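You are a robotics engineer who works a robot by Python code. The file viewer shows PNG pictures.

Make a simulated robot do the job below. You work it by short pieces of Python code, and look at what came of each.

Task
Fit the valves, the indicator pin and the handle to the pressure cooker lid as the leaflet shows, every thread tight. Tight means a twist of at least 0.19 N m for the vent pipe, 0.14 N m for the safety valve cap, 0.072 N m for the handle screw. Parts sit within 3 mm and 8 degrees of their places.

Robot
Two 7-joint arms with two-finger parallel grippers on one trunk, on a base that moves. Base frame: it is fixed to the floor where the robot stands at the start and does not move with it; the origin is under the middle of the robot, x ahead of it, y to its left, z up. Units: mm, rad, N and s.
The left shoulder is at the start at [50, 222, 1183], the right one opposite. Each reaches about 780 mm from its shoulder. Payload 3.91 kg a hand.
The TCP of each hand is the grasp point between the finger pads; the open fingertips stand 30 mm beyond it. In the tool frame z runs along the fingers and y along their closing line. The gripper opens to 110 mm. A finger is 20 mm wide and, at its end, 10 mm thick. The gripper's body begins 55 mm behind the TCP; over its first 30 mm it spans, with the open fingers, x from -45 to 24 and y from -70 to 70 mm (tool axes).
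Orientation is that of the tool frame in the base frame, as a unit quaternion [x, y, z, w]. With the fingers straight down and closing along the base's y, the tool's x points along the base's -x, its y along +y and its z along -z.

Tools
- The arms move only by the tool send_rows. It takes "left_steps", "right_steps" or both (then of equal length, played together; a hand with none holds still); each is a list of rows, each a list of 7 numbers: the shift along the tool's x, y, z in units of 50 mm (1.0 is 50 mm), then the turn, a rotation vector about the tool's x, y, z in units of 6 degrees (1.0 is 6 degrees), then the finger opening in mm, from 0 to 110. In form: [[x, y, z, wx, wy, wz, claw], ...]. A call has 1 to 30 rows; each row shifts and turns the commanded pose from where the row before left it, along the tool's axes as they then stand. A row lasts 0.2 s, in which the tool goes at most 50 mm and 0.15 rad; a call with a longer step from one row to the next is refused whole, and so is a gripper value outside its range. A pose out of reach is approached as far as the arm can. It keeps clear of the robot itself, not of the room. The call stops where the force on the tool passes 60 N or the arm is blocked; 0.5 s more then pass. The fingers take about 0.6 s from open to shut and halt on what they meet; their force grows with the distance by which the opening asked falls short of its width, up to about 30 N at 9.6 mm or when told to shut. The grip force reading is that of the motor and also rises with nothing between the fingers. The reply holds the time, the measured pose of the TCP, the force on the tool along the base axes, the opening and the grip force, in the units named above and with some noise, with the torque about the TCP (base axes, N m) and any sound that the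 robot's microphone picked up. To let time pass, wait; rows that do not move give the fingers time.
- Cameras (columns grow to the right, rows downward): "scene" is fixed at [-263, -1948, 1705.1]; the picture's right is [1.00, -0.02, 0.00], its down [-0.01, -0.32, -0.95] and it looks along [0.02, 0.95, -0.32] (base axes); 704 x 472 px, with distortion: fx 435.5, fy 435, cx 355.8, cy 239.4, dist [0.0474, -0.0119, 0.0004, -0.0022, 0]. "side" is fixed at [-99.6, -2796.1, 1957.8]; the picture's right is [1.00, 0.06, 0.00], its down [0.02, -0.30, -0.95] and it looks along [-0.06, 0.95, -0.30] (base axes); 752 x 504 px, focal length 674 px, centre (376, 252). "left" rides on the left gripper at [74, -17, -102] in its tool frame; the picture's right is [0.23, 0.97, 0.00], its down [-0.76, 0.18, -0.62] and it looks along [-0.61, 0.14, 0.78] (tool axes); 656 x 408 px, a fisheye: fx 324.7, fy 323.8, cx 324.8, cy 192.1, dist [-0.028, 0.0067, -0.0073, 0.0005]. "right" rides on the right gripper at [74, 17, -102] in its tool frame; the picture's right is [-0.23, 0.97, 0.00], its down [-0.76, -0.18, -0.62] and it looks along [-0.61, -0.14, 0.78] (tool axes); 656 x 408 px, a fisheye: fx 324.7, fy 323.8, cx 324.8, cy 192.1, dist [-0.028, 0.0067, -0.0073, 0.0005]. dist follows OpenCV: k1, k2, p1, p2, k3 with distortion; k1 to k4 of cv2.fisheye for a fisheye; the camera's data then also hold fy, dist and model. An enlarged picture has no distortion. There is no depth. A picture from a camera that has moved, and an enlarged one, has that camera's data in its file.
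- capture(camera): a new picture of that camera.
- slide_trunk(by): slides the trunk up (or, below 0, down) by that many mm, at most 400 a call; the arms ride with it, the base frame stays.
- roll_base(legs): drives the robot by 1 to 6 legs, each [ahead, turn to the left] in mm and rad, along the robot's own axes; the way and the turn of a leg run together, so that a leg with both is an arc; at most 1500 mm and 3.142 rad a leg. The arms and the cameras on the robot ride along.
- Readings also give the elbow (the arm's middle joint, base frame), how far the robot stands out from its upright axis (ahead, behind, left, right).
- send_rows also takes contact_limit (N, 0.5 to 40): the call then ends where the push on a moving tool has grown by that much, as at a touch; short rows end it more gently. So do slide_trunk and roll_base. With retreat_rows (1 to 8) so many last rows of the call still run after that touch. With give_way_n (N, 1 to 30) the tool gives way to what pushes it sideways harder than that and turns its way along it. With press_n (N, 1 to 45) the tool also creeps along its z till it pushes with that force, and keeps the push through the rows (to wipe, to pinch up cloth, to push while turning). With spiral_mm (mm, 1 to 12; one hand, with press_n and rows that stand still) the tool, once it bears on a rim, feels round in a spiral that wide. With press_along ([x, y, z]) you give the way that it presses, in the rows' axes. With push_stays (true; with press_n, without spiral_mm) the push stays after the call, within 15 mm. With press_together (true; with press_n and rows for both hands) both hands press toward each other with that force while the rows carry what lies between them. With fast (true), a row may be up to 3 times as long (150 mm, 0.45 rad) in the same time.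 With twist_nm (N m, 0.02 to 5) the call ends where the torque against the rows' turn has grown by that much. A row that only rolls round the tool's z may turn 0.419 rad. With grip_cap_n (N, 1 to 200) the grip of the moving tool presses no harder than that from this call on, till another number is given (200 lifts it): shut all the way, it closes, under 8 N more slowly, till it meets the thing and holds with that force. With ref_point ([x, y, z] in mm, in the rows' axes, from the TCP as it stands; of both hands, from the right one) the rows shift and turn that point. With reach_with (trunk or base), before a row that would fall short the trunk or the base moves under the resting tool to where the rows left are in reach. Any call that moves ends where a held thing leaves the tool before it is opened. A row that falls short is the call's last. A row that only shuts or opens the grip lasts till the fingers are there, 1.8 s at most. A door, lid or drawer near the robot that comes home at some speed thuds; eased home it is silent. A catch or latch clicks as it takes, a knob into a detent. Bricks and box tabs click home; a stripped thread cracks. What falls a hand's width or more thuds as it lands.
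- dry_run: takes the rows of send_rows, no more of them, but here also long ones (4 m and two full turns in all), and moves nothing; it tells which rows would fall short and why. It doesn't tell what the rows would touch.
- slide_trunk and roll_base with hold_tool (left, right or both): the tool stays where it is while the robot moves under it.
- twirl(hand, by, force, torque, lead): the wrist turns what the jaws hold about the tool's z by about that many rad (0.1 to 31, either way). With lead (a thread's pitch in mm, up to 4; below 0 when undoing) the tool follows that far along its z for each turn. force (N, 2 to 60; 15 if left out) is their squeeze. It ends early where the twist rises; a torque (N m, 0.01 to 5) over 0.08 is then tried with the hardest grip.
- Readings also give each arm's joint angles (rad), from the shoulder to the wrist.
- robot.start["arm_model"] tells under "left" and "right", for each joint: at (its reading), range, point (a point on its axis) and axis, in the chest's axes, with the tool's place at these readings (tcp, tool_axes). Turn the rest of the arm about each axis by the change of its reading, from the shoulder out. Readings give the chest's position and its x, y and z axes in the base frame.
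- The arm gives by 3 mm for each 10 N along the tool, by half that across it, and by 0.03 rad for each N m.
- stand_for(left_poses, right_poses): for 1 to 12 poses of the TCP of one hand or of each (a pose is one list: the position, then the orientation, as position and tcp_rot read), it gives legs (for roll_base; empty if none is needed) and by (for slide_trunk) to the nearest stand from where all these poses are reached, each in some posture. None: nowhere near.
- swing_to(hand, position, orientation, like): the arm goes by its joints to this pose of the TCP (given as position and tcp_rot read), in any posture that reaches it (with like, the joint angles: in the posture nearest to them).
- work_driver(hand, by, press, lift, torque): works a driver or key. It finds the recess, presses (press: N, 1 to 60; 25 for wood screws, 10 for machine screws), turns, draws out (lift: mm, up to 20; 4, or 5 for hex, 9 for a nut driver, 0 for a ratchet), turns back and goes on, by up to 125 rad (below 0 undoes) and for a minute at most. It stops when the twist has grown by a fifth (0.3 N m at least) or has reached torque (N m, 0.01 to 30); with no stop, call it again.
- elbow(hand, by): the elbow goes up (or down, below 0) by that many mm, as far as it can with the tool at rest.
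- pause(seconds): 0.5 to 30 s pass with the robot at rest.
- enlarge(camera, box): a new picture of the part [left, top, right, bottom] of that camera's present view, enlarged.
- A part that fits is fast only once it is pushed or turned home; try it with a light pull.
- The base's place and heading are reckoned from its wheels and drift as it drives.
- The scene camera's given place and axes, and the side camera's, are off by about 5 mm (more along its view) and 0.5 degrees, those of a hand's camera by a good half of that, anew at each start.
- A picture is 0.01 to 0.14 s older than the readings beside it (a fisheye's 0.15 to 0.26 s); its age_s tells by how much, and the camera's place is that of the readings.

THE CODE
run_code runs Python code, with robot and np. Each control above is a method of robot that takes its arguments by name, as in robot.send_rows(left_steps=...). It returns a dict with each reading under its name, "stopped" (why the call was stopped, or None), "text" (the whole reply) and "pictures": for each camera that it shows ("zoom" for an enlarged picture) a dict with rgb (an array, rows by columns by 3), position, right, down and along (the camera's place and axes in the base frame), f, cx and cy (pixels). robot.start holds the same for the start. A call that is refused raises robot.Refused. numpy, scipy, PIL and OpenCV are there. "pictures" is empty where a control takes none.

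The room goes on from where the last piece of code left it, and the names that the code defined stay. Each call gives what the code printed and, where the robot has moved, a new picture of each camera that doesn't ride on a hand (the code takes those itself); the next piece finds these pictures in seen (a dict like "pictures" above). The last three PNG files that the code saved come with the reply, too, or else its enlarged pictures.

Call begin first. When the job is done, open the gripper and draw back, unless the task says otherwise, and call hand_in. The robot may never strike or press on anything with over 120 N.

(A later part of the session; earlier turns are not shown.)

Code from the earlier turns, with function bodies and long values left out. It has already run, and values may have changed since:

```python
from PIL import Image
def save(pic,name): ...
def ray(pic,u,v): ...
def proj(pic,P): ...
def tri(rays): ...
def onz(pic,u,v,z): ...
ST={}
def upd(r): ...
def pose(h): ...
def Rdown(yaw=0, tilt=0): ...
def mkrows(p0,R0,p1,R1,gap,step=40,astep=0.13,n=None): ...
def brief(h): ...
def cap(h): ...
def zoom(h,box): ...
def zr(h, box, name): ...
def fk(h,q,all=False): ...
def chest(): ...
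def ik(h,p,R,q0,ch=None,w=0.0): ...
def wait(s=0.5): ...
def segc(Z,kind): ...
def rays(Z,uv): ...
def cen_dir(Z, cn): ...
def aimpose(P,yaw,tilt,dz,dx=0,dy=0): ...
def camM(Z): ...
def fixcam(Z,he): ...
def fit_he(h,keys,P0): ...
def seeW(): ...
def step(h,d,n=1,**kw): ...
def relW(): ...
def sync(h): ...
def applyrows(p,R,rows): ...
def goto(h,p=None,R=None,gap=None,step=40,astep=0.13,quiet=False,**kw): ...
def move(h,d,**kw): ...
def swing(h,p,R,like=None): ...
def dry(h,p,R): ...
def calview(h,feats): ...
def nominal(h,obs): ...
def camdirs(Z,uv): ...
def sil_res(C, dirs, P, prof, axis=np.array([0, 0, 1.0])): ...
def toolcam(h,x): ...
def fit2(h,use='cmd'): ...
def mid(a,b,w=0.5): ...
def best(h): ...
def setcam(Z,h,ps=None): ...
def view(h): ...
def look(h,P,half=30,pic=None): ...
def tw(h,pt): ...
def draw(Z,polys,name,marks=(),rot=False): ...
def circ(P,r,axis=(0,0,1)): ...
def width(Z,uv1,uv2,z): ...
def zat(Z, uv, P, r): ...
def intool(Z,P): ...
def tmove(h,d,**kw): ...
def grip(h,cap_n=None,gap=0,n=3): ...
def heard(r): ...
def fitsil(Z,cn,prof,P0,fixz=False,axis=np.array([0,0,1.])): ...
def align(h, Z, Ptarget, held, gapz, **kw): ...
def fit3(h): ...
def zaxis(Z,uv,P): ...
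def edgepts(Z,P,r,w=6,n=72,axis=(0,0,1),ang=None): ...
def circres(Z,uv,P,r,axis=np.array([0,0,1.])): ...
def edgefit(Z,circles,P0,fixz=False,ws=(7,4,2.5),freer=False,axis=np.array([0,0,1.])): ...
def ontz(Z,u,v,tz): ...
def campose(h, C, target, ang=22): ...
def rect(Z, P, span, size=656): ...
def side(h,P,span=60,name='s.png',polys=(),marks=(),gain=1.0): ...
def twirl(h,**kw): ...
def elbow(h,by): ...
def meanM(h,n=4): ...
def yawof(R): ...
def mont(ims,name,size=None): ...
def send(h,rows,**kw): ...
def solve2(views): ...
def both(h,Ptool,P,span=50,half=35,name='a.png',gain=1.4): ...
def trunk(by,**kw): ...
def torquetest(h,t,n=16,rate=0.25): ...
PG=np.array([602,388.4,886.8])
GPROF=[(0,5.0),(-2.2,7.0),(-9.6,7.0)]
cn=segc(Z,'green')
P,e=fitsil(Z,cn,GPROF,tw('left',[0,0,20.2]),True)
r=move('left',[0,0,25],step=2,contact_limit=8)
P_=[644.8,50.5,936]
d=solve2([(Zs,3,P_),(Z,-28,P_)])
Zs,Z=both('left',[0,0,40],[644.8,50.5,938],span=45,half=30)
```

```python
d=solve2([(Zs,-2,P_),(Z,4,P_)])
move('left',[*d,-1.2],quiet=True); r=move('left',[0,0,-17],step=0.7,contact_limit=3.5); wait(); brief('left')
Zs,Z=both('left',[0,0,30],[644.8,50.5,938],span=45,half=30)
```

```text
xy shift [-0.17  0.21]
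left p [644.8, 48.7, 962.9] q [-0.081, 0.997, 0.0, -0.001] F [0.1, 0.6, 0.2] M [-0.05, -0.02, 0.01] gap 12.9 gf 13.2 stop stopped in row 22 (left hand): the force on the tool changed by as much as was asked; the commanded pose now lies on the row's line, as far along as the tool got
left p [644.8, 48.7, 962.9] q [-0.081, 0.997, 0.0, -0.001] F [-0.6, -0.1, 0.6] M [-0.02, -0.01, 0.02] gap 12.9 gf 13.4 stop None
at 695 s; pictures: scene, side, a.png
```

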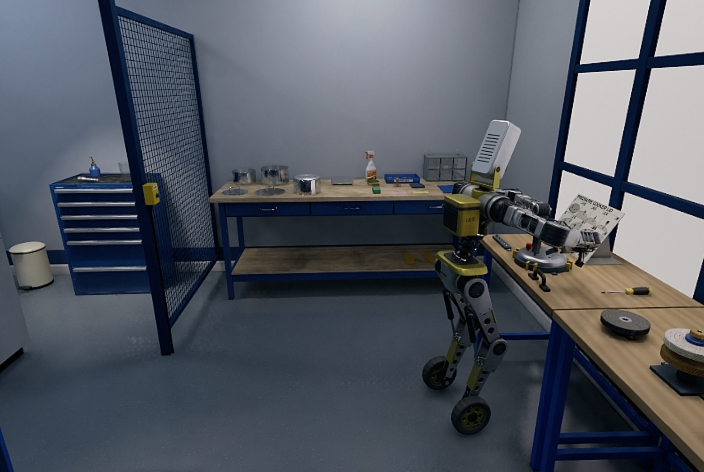

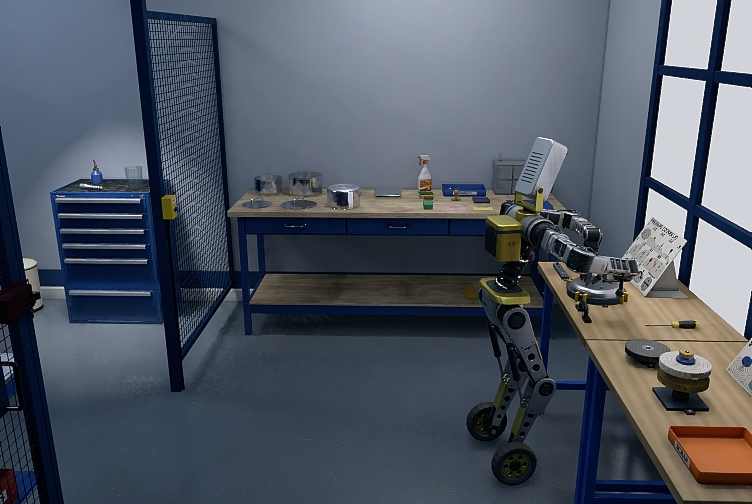

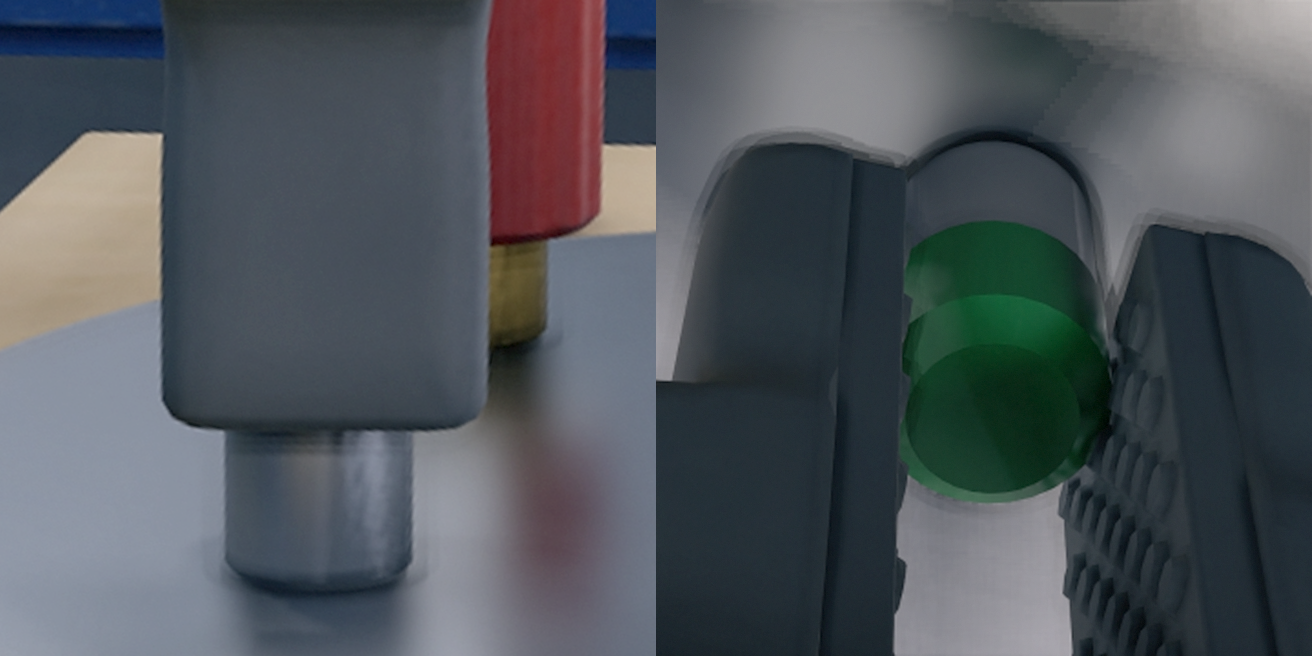

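```python
grip('left',gap=26); move('left',[0,0,60],step=8,quiet=True); wait()
Zs=side('right',[644.8,50.5,936],span=45,name='a.png',gain=1.4)
PBL=np.array([697,166,928.]); PBR=np.array([703,15,928.]); BLV=[];BRV=[]
goto('right',[720,-200,1050],Rdown(85,30),quiet=True)
move('left',[0,0,20],gap=110,quiet=True)
for P,yaw,tilt,dz,lst in [(PBR,0,5,105,BRV),(PBR,-80,0,105,BRV),(PBL,-100,0,105,BLV),(PBL,0,5,105,BLV)]:
    p,R=aimpose(P,yaw,tilt,dz,-10,0); t=dry('left',p,R)
    if 'every' not in t: print(t); continue
    goto('left',p,R); wait(); lst.append(look('left',P,25))
mont(BRV,'b.png'); mont(BLV,'c.png')
```

```text
left p [644.8, 48.7, 962.9] q [-0.081, 0.997, 0.0, -0.001] F [0.7, -0.3, 0.3] M [-0.03, 0.03, 0.03] gap 25.8 gf 0.0 stop None
left p [685.0, 15.6, 1031.9] q [0.002, 0.999, 0.001, 0.043] F [0.4, -0.8, -0.1] M [-0.01, 0.02, 0.01] gap 109.7 gf 0.1 stop None
left p [701.2, 25.0, 1033.5] q [0.644, 0.765, 0.001, 0.0] F [-0.4, -0.4, 0.1] M [0.0, 0.02, 0.0] gap 109.7 gf 0.1 stop None
left p [700.1, 175.0, 1032.8] q [0.768, 0.64, 0.0, 0.002] F [0.5, 0.0, 0.2] M [0.01, 0.02, 0.02] gap 109.7 gf 0.0 stop None
left p [679.7, 166.8, 1031.5] q [0.004, 0.999, 0.001, 0.044] F [-0.5, 0.9, 0.1] M [0.01, -0.02, -0.02] gap 109.7 gf 0.1 stop None
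at 710 s; pictures: scene, side, a.png, b.png, c.png
```

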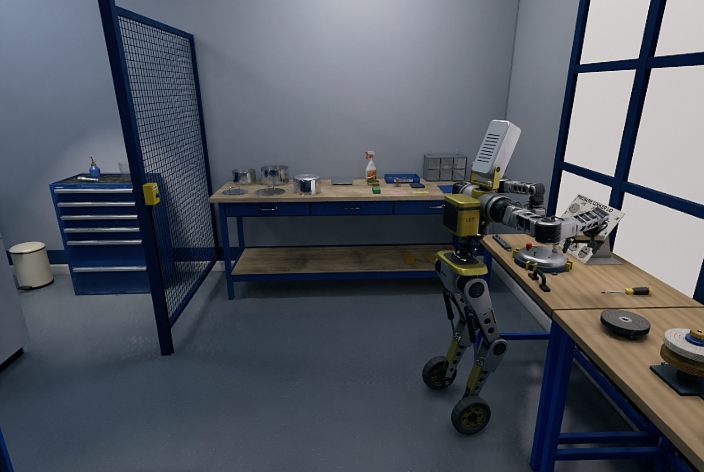

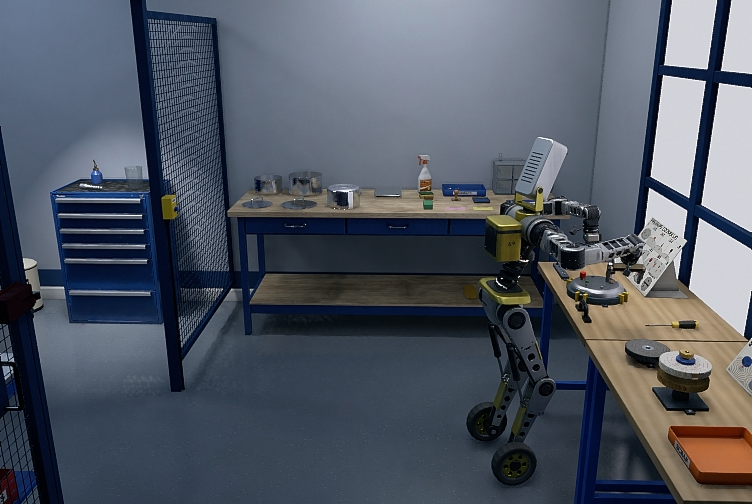

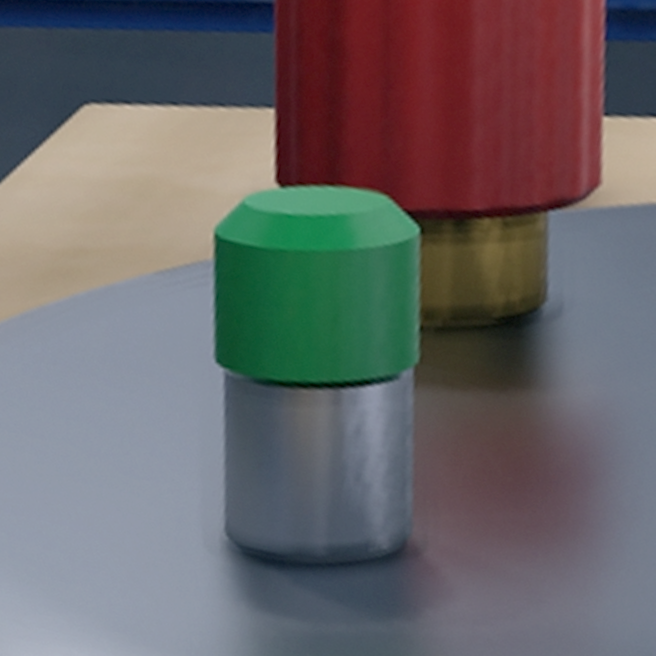

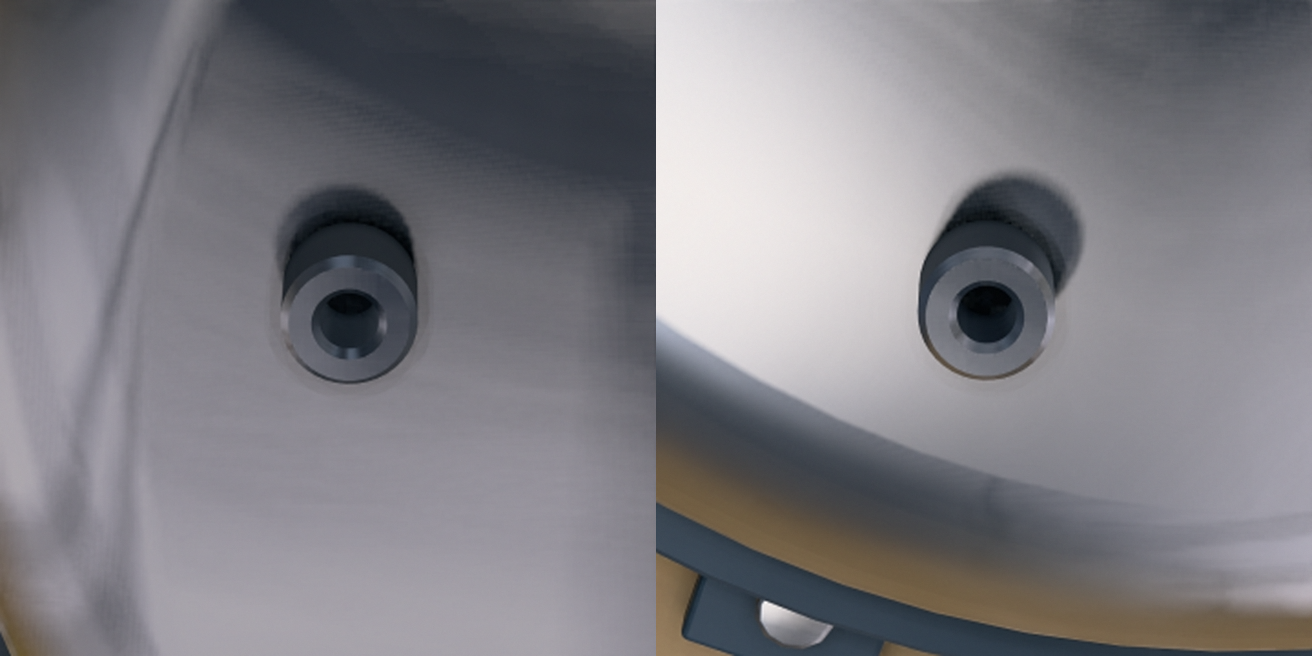

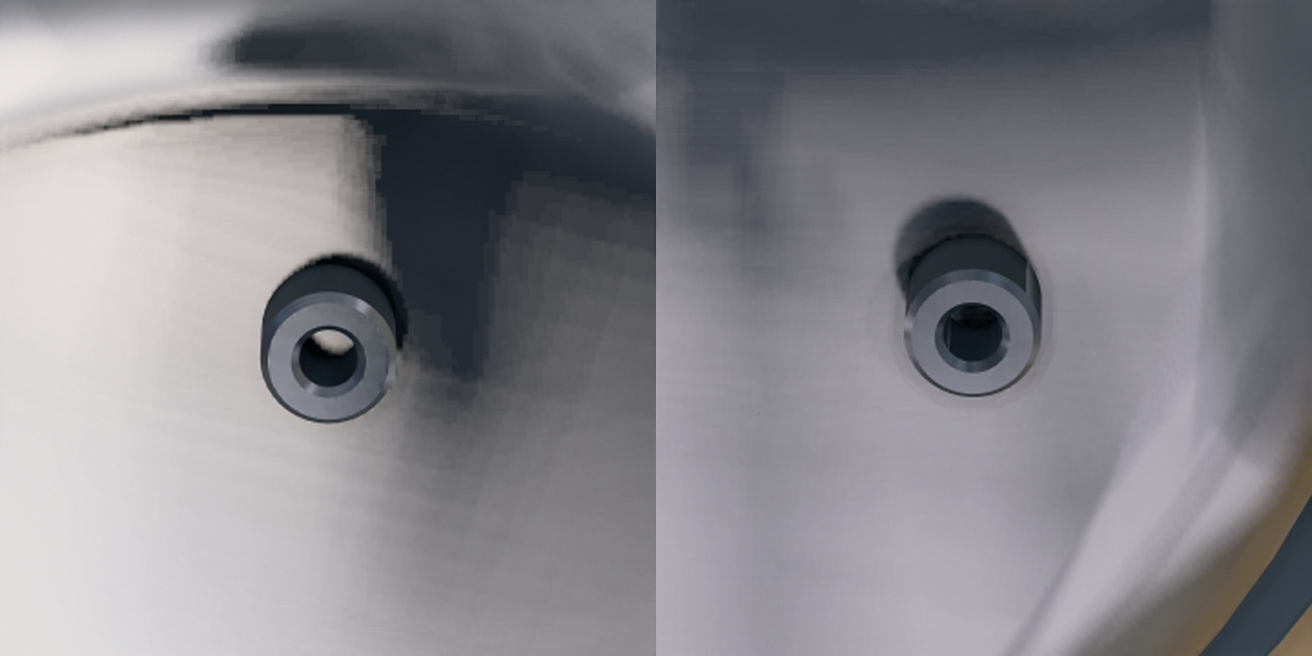

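```python
PBR,e=tri([ray(BRV[0],349,324),ray(BRV[1],330,317)]); print(PBR,e)
PBL,e=tri([ray(BLV[0],328,361),ray(BLV[1],316,337)]); print(PBL,e,np.linalg.norm(PBL-PBR),np.degrees(np.arctan2(*(PBL-PBR)[[1,0]])))
print('OD',width(BRV[0],(281,320),(418,320),PBR[2]-0.7),'ID',width(BRV[0],(320,320),(379,320),PBR[2]-0.7),zat(BRV[0],(349,221),PBR,5.5))
goto('left',[620,330,1060],Rdown(-30),quiet=True)
p,R=aimpose([590,-150,890],150,5,150,-20,0); print(p,dry('right',p,R))
for yaw in (90,-90):
  for dz in (0,55):
    c,Rc=chest()
    print(yaw,dz,'R',ik('right',[590,-150,930],Rdown(yaw),np.array([1.2,1.7,-1.4,2.3,1.4,-1.3,0]),(c+[0,0,dz],Rc),w=1))
    print(yaw,dz,'L',ik('left',[590,-150,930],Rdown(yaw),np.array([1.5,-0.1,-1.5,1.3,1.4,-1.6,0]),(c+[0,0,dz],Rc),w=1))
```

```text
[702.33  16.47 927.28] [0.4, 0.4]
[696.87 164.68 929.87] [0.41, 0.41] 148.33679129301763 92.10808064799983
OD 11.946201170679084 ID 5.144711235873705 918.2233617765501
[ 618.58 -166.5  1037.69] right hand would fall short: row 10 (row 10: joint 4 at its end (1 is at the shoulder); short by 9.0 mm and 0.087 rad; the last pose is in reach with the trunk moved by -50.0 mm; with reach_with the robot looks for a place from which the rows are in reach)
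90 0 R (array([ 1.39,  1.55, -1.78,  2.51,  1.38, -1.38, -0.34]), 37.49233944265891)
90 0 L (array([ 0.92, -0.4 , -1.44,  1.51,  0.94, -1.64,  3.  ]), 70.88090362556308)
90 55 R (array([ 1.08,  1.5 , -1.75,  2.51,  1.05, -1.23, -0.21]), 17.717971178806003)
90 55 L (array([ 0.78, -0.4 , -1.5 ,  1.44,  0.78, -1.6 ,  3.  ]), 61.53862263293478)
-90 0 R (array([ 1.39,  1.55, -1.78,  2.51,  1.38, -1.38,  2.8 ]), 37.49234588541684)
-90 0 L (array([ 1.15, -0.4 , -1.57,  1.52,  1.16, -1.49,  0.07]), 65.62677467449014)
-90 55 R (array([ 1.05,  1.5 , -1.71,  2.51,  1.05, -1.24,  2.93]), 17.718216562958595)
-90 55 L (array([ 0.88, -0.4 , -1.57,  1.45,  0.89, -1.54, -0.04]), 60.41348315430444)
at 711 s; pictures: scene, side
```

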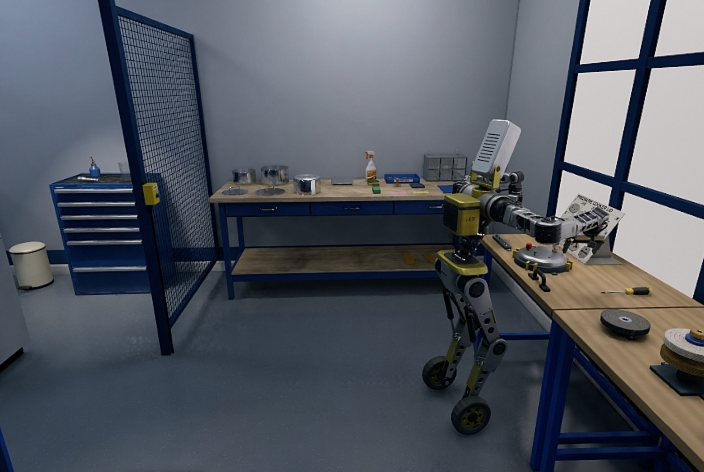

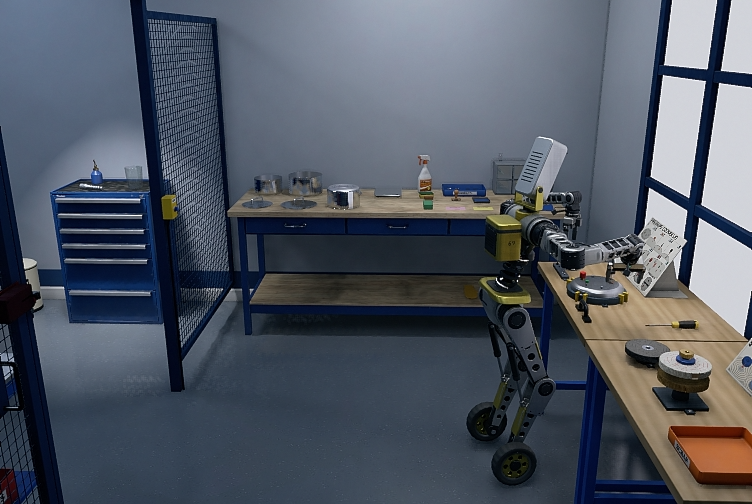

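```python
goto('right',[760,-200,1070],Rdown(90,0),quiet=True)
def roll(legs):
    r=upd(robot.roll_base(legs=legs)); heard(r); sync('left'); sync('right'); print(ST['robot x, y, heading'],ST['left_position'],ST['right_position'],r['stopped']); return r
roll([[0,-0.33]]); wait()
HV=[]
PH=np.array([590,-150,890.])
for yaw,tilt,dz,dx in [(150,0,150,-20),(40,0,150,-10)]:
    p,R=aimpose(PH+[15,0,0],yaw,tilt,dz,dx,0); t=dry('right',p,R); print(p,t)
    if 'every' not in t: continue
    goto('right',p,R); wait(); print(ST['right_elbow'],ST['right_joint angles']); HV.append(view('right'))
for i,v in enumerate(HV): save(v,'ab'[i]+'.png')
```

```text
[331.4, 68.1, -0.066] [690.5, 227.4, 1061.7] [652.5, -323.4, 1071.3] None
[ 622.32 -160.   1040.  ] every row is in reach
right p [621.9, -158.1, 1040.6] q [0.966, -0.259, 0.002, 0.001] F [-0.3, 0.7, -0.3] M [0.04, -0.01, 0.02] gap 109.7 gf 0.0 stop None
[510.0, -417.9, 1161.2] [1.419, 1.044, -1.187, 2.358, 1.693, -1.805, -1.37]
[ 597.34 -156.43 1040.  ] every row is in reach
right p [597.7, -155.5, 1040.1] q [-0.34, 0.94, -0.003, 0.0] F [0.2, 0.3, 1.0] M [-0.01, 0.02, 0.0] gap 109.7 gf 0.0 stop None
[501.8, -423.4, 1172.5] [1.501, 1.079, -1.248, 2.442, 1.749, -1.768, 0.609]
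at 722 s; pictures: scene, side, a.png, b.png
```

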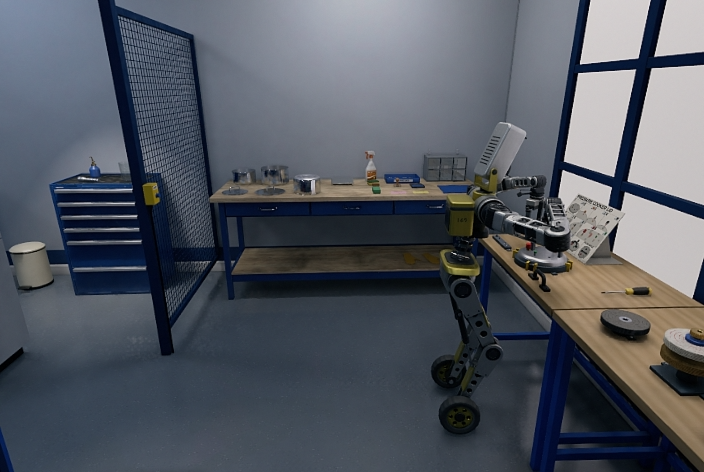

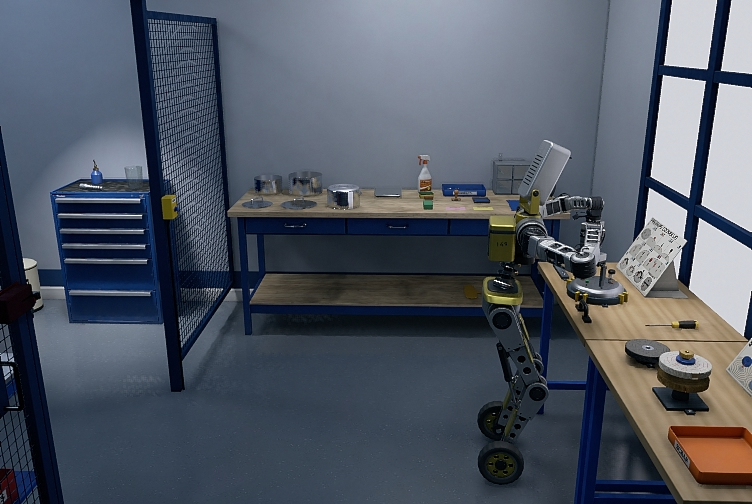

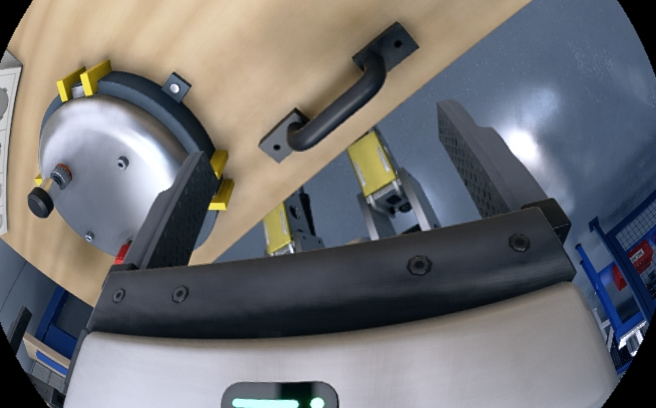

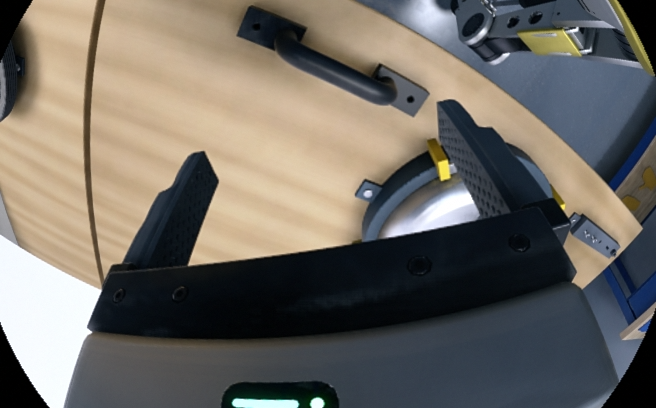

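```python
HA=tri([ray(HV[0],277,148),ray(HV[1],410,100)]);HB=tri([ray(HV[0],398,44),ray(HV[1],257,27)]); print(HA,HB)
HA=HA[0];HB=HB[0]
FA=[look('right',HA,30)];FB=[look('right',HB,30)]
p,R=aimpose(PH+[15,0,0],150,0,150,-10,0); goto('right',p,R,quiet=True); wait()
FA.append(look('right',HA,30));FB.append(look('right',HB,30))
Hbar=look('right',(HA+HB)/2+[0,0,30],70)
def brighten(Z,g=1.7): return dict(Z,rgb=(255*(np.asarray(Z['rgb'])/255.)**(1/g)).astype(np.uint8))
mont([brighten(z) for z in FA],'a.png');mont([brighten(z) for z in FB],'b.png'); draw(brighten(Hbar),[],'c.png')
```

```text
(array([591.09, -71.58, 877.72]), [0.09, 0.09]) (array([ 591.91, -217.71,  874.03]), [0.34, 0.34])
at 726 s; pictures: scene, side, a.png, b.png, c.png
```

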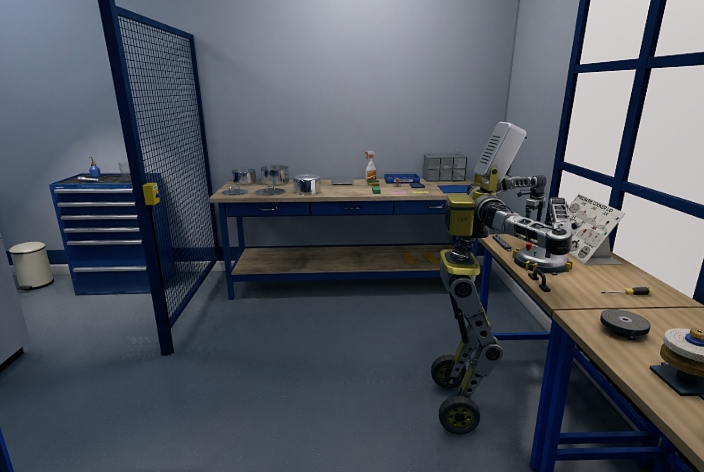

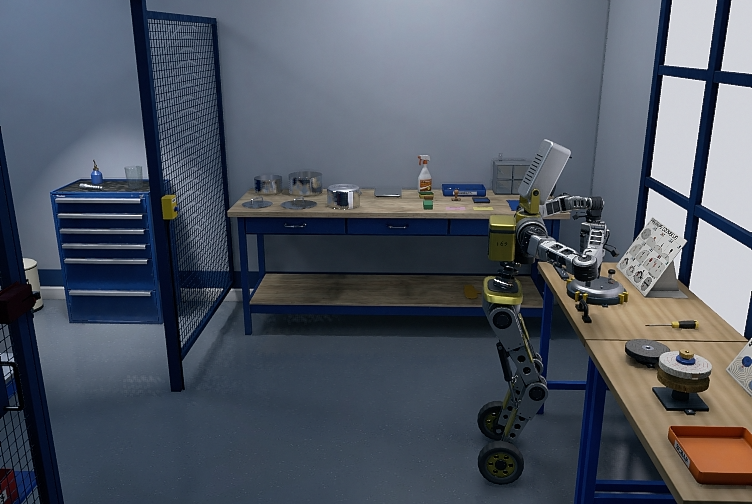

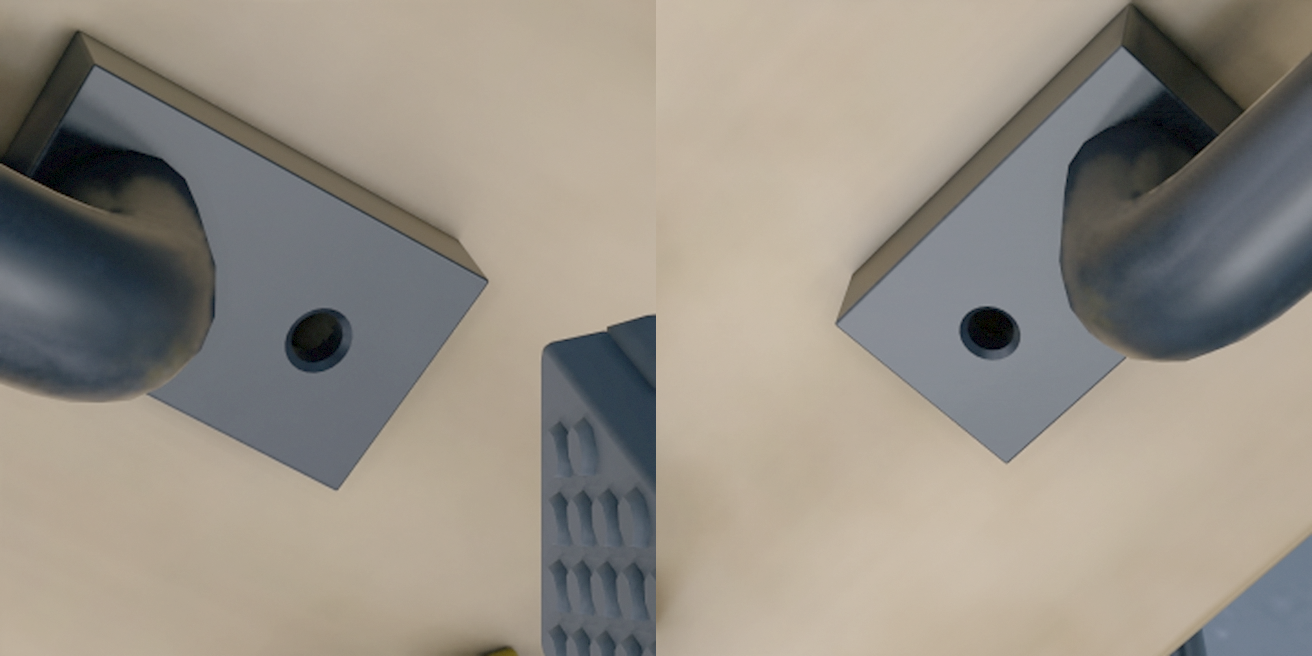

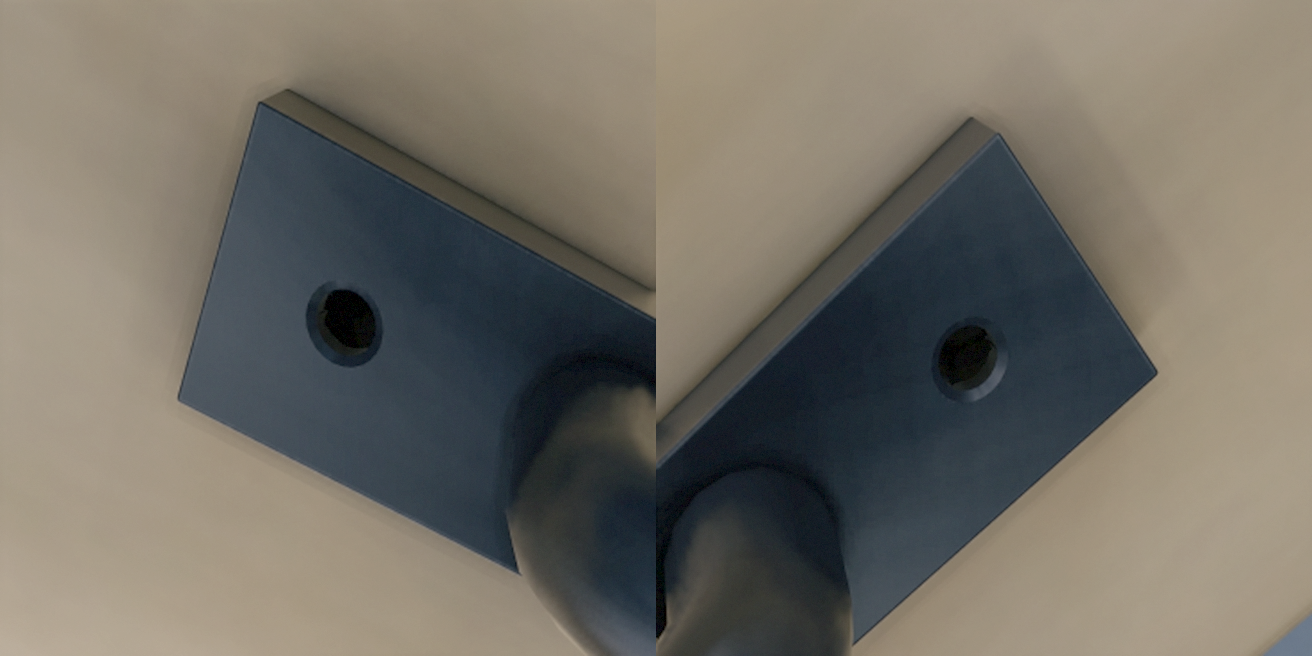

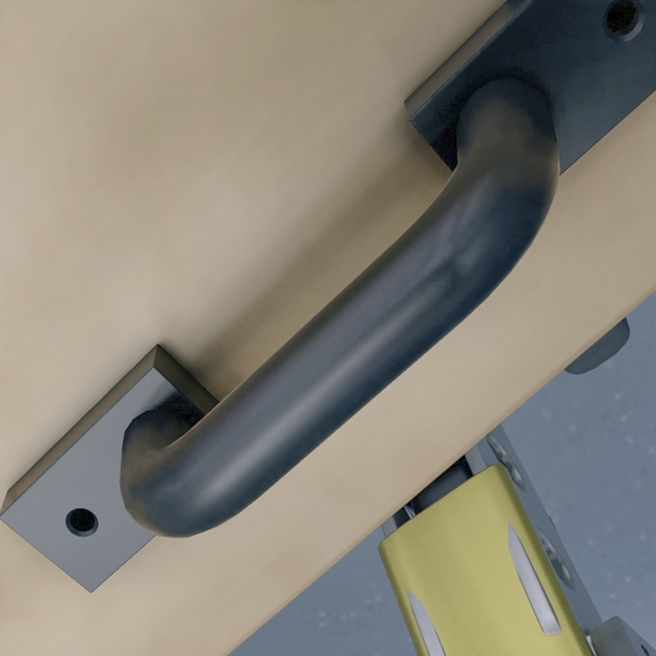

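```python
HA,e=tri([ray(FA[0],319,340),ray(FA[1],334,333)]); print('A',HA,e)
HB,e=tri([ray(FB[0],344.5,324),ray(FB[1],314,360)]); print('B',HB,e,np.linalg.norm(HA-HB),np.degrees(np.arctan2(*(HA-HB)[[1,0]])))
c1,e=tri([ray(FA[0],489,281),ray(FA[1],351,463)]); c2,e2=tri([ray(FA[0],337,491),ray(FA[1],180,323)]); print(c1,e,c2,e2)
zt=875
print('A corners',onz(FA[0],94,66,zt),onz(FA[0],489,281,zt),onz(FA[0],337,491,zt),onz(FA[1],466,46,zt))
print('foot h',zaxis(FA[0],(79,31),onz(FA[0],94,66,zt)))
print('hole',width(FA[0],(296,340),(342,340),zt-0.7),width(FA[0],(285,340),(353,340),zt))
# bar: silhouette edges in the oblique view against the plane of the two holes
M_=(HA+HB)/2; ax=(HA-HB); ax[2]=0; ax/=np.linalg.norm(ax); nrm=np.cross(ax,[0,0,1])
out=[]
for uv in [(310,327),(372,398)]:
    o,d=ray(Hbar,*uv); n2=np.cross(d,ax); n2/=np.linalg.norm(n2); out.append((n2,n2@o))
A=np.array([[out[0][0][2],1],[out[1][0][2],-1]]); b=np.array([out[0][1]-out[0][0][:2]@M_[:2],out[1][1]-out[1][0][:2]@M_[:2]]); print('bar z, r',np.linalg.solve(A,b))
```

```text
A [590.87 -70.43 875.56] [0.2, 0.2]
B [ 591.58 -217.91  875.29] [0.14, 0.14] 147.47444579238189 90.27334131005041
[576.99 -57.73 875.47] [0.2, 0.2] [604.69 -57.68 875.61] [0.35, 0.35]
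A corners [ 577.53 -109.03  875.  ] [577.12 -57.27 875.  ] [604.95 -56.98 875.  ] [ 604.74 -109.17  875.  ]
foot h (np.float64(863.030493503589), np.float64(0.18468483116441184))
hole 5.180166558478597 7.6374845226341925
bar z, r [913.12   8.28]
at 726 s; pictures: none, as the robot has not moved
```

```python
goto('left',[680,300,1060],Rdown(-60),quiet=True)
p,R=campose('left',[695,440,985],[698,165,930]); print(p,dry('left',p,R)); goto('left',p,R); print(ST['left_elbow'],ST['left_joint angles'])
BRV=[];BLV=[]
for P,yaw,tilt,dz,dx,lst in [(PBR,90,0,105,0,BRV),(PBL,90,0,105,-10,BLV)]:
    p,R=aimpose(P,yaw,tilt,dz,dx,0); goto('right',p,R,gap=60); wait(); lst.append(look('right',P,30))
mont([BRV[0],BLV[0]],'a.png')
goto('right',[690,0,1040],Rdown(90),quiet=True)
goto('right',[*M_[:2],1020],Rdown(90.3),gap=40,quiet=True)
goto('right',[*M_[:2],931],step=10); wait(); print(ST['right_elbow'],ST['right_joint angles'])
Z=look('right',HB,30); draw(brighten(Z),[circ(HB,3.8)],'b.png'); save(view('right'),'c.png')
```

```text
[715.81 316.73 989.28] every row is in reach
left p [716.5, 317.5, 988.7] q [0.619, 0.626, -0.334, 0.337] F [0.0, 0.6, -0.1] M [-0.01, 0.0, -0.01] gap 109.7 gf 0.0 stop None
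[450.8, 575.8, 1161.8] [1.079, 1.504, -1.339, 1.873, 2.492, -1.059, -1.524]
right p [705.0, 17.2, 1030.9] q [-0.705, 0.709, -0.001, -0.001] F [-0.5, -0.2, -0.2] M [-0.01, 0.0, 0.02] gap 59.7 gf 0.1 stop None
right p [698.3, 155.1, 1035.6] q [-0.706, 0.708, -0.002, -0.002] F [0.0, 0.1, 0.0] M [0.0, 0.01, 0.02] gap 59.7 gf 0.0 stop None
right p [590.9, -146.1, 928.7] q [0.71, -0.705, -0.001, -0.001] F [-0.6, 0.2, -0.1] M [-0.01, -0.01, 0.02] gap 39.5 gf 0.1 stop None
[504.0, -419.7, 1136.0] [1.302, 1.07, -1.564, 2.461, 1.309, -1.524, -0.251]
at 738 s; pictures: scene, side, a.png, b.png, c.png
```

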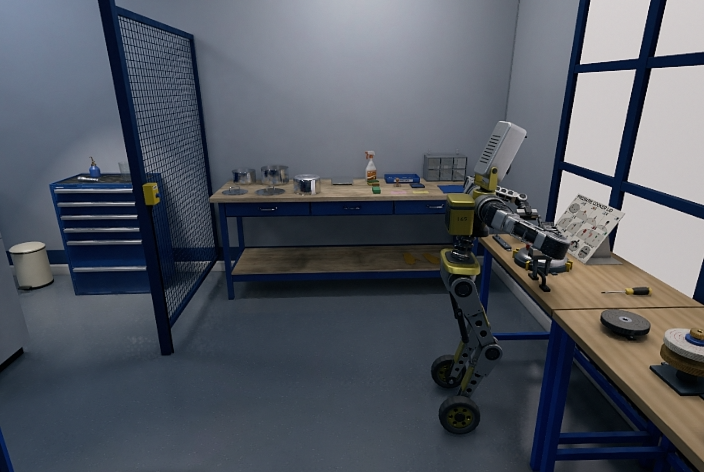

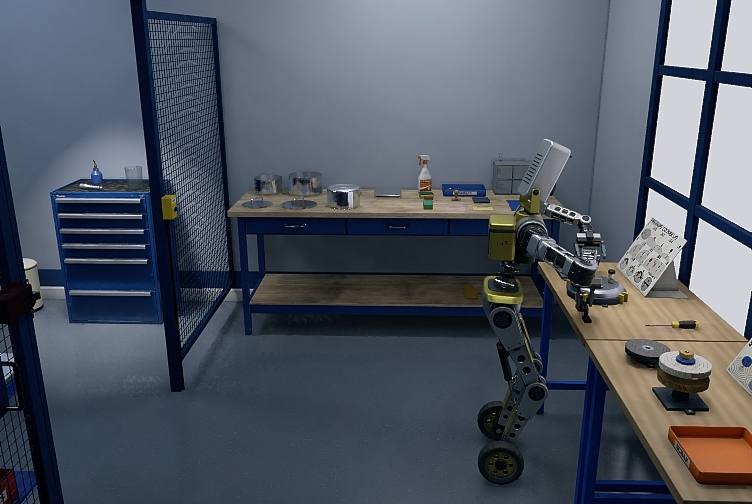

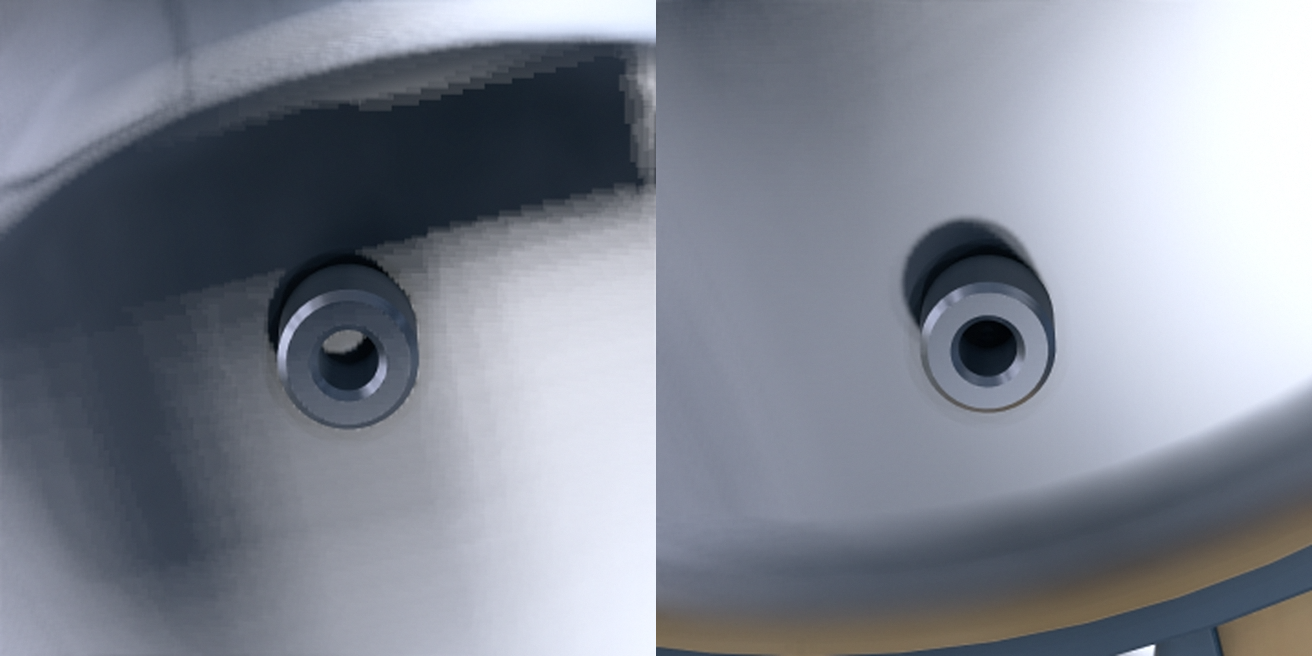

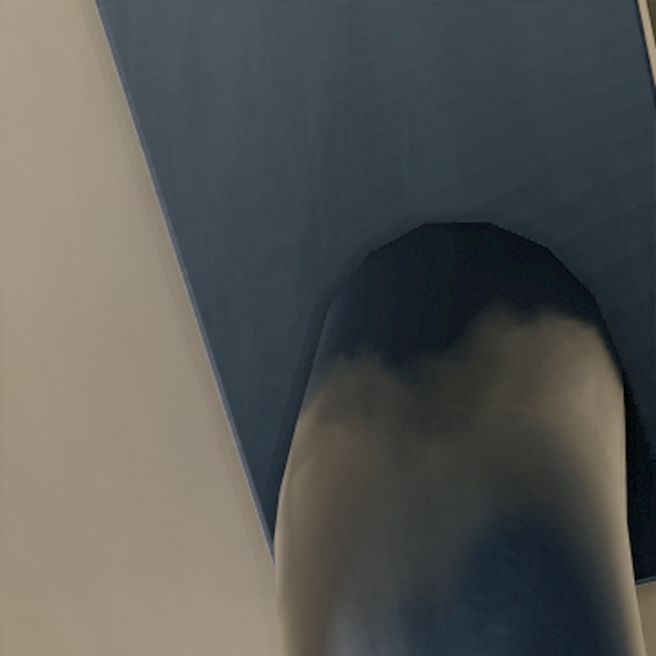

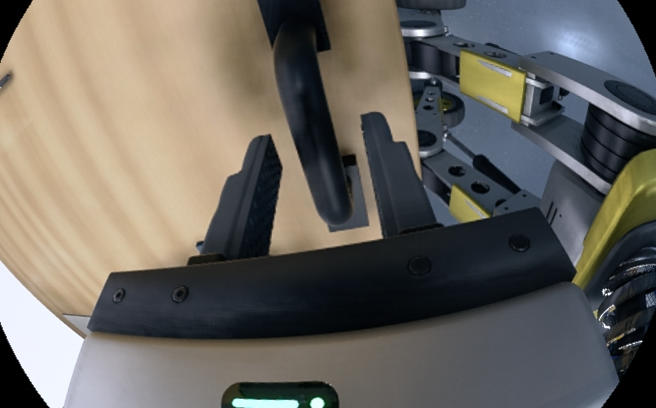

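```python
PBR2=onz(BRV[0],348.5,363,928); PBL2=onz(BLV[0],331,351,928); print(PBR2,PBL2,np.linalg.norm(PBR2-PBL2),np.degrees(np.arctan2(*(PBL2-PBR2)[[1,0]])))
print(dry('right',[M_[0]+0.1,M_[1]-18,931],Rdown(90.3)))
goto('right',[M_[0]+0.1,M_[1]-18,931],Rdown(90.3),step=6,gap=30); wait()
Z=look('right',HB,25); draw(brighten(Z),[circ(HB,3.8)],'a.png')
r=grip('right',7); heard(r); grip('right',200); wait()
Z=look('right',HB,25); draw(brighten(Z),[circ(HB,3.8)],'b.png'); mont(['a.png','b.png'],'a.png'); save(view('right'),'b.png')
```

```text
[701.1   18.64 928.  ] [697.09 166.73 928.  ] 148.15383955977308 91.55116123901283
every row is in reach
right p [591.4, -161.9, 931.1] q [0.71, -0.705, -0.001, -0.003] F [0.8, 0.1, 0.3] M [0.0, 0.02, -0.03] gap 29.8 gf 0.1 stop None
right p [591.3, -162.1, 931.0] q [0.71, -0.705, -0.001, -0.003] F [-0.5, 0.2, 0.3] M [-0.01, 0.01, -0.01] gap 17.7 gf 8.6 stop None
  >> right joints allow a turn about the tool's z of: [3.316, -2.618]
right p [591.3, -162.1, 931.0] q [0.71, -0.705, -0.001, -0.003] F [0.0, 0.2, -0.6] M [0.01, 0.02, -0.02] gap 17.2 gf 29.9 stop None
at 743 s; pictures: scene, side, a.png, b.png
```

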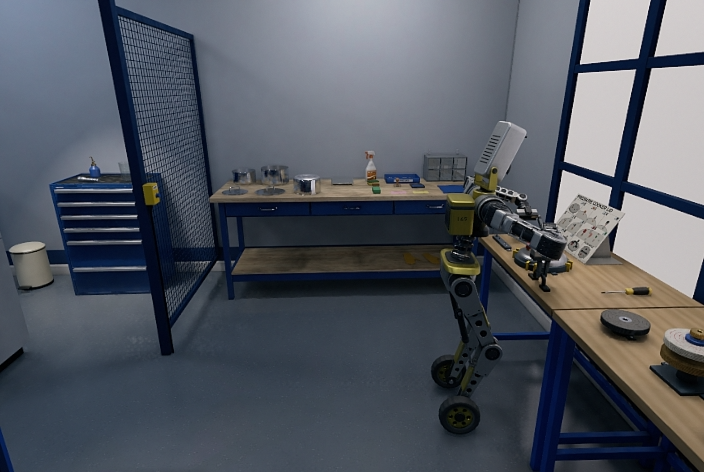

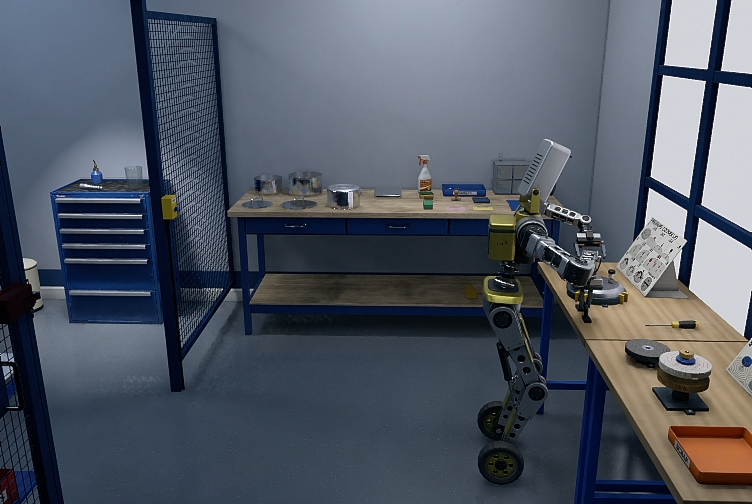

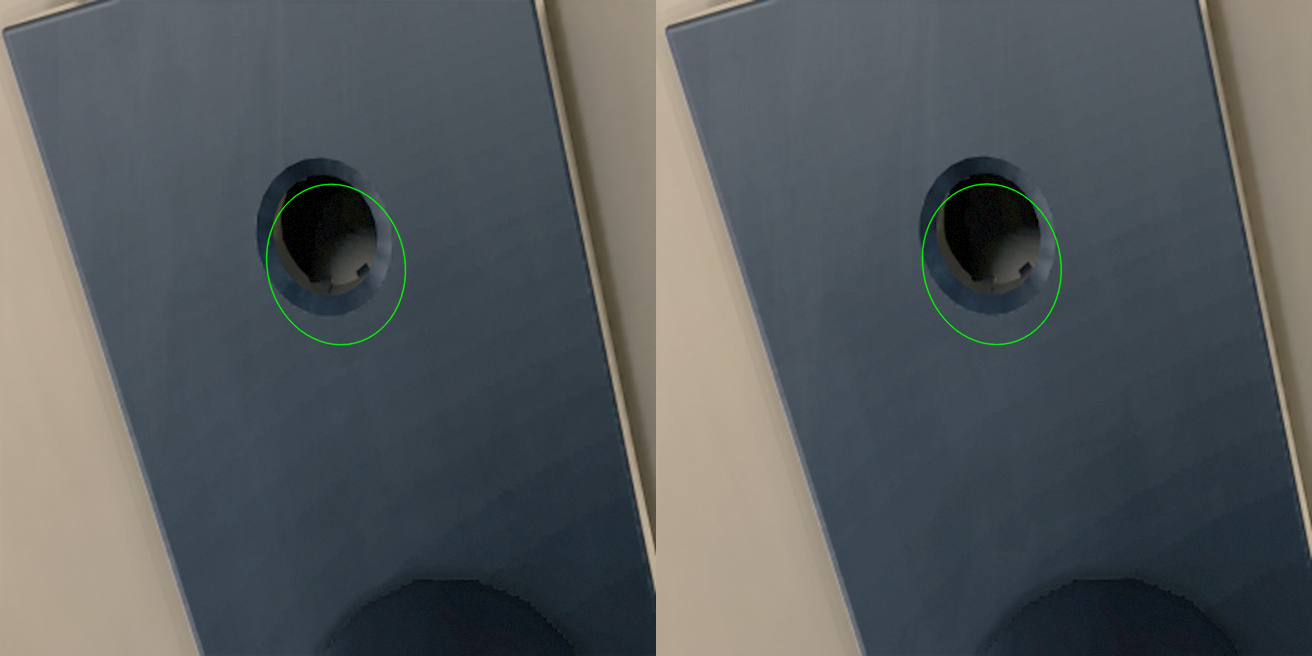

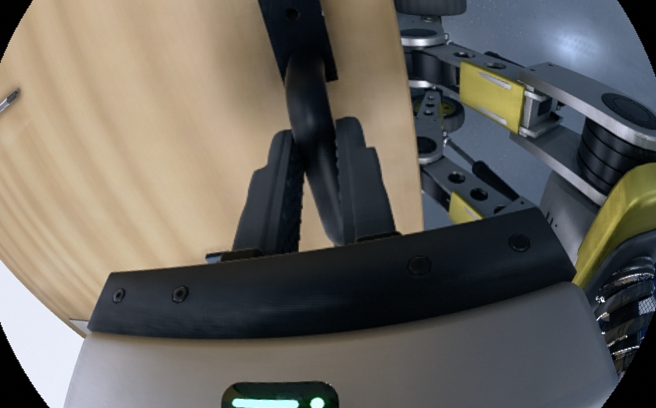

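```python
hb=intool(Z,onz(Z,331,235,875.3)); print(hb)
move('right',[0,0,15],step=4,quiet=True); wait(); brief('right')
Z=look('right',tw('right',hb),25); draw(brighten(Z),[circ(tw('right',hb),3.8)],'b.png')
move('right',[15,0,115],step=20,quiet=True)
yw=np.degrees(np.arctan2(*(PBL2-PBR2)[[1,0]])); Rh=Rdown(yw)
ph=np.r_[PBR2[:2],0]-Rh.apply([hb[0],hb[1],0]); print(ph)
goto('right',[ph[0],ph[1],1062],Rh,step=20,quiet=True)
goto('right',[ph[0],ph[1],931-860.5+928+6],step=8); wait(); print(ST['right_elbow'],ST['right_joint angles'])
Z=look('right',tw('right',hb),25); draw(brighten(Z),[circ(tw('right',hb),3.8),circ(PBR2,2.6)],'c.png')
Zs=side('left',[*PBL2[:2],935],span=60,name='a.png',gain=1.6); mont(['a.png','c.png'],'a.png'); Image.new('RGB',(8,8)).save('c.png')
```

```text
[57.39  0.37 55.53]
right p [590.6, -162.0, 946.4] q [0.71, -0.705, -0.001, -0.002] F [0.2, -0.3, -1.4] M [0.01, -0.01, 0.01] gap 17.2 gf 29.9 stop None
[699.91  76.01   0.  ]
right p [700.2, 77.2, 1003.7] q [0.716, -0.698, 0.001, 0.002] F [0.5, 0.3, -0.9] M [-0.04, -0.01, -0.01] gap 17.2 gf 30.0 stop None
[658.7, -209.0, 1177.6] [1.543, 0.168, -1.506, 1.733, 1.553, -1.637, -0.098]
at 751 s; pictures: scene, side, b.png, a.png, c.png
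```

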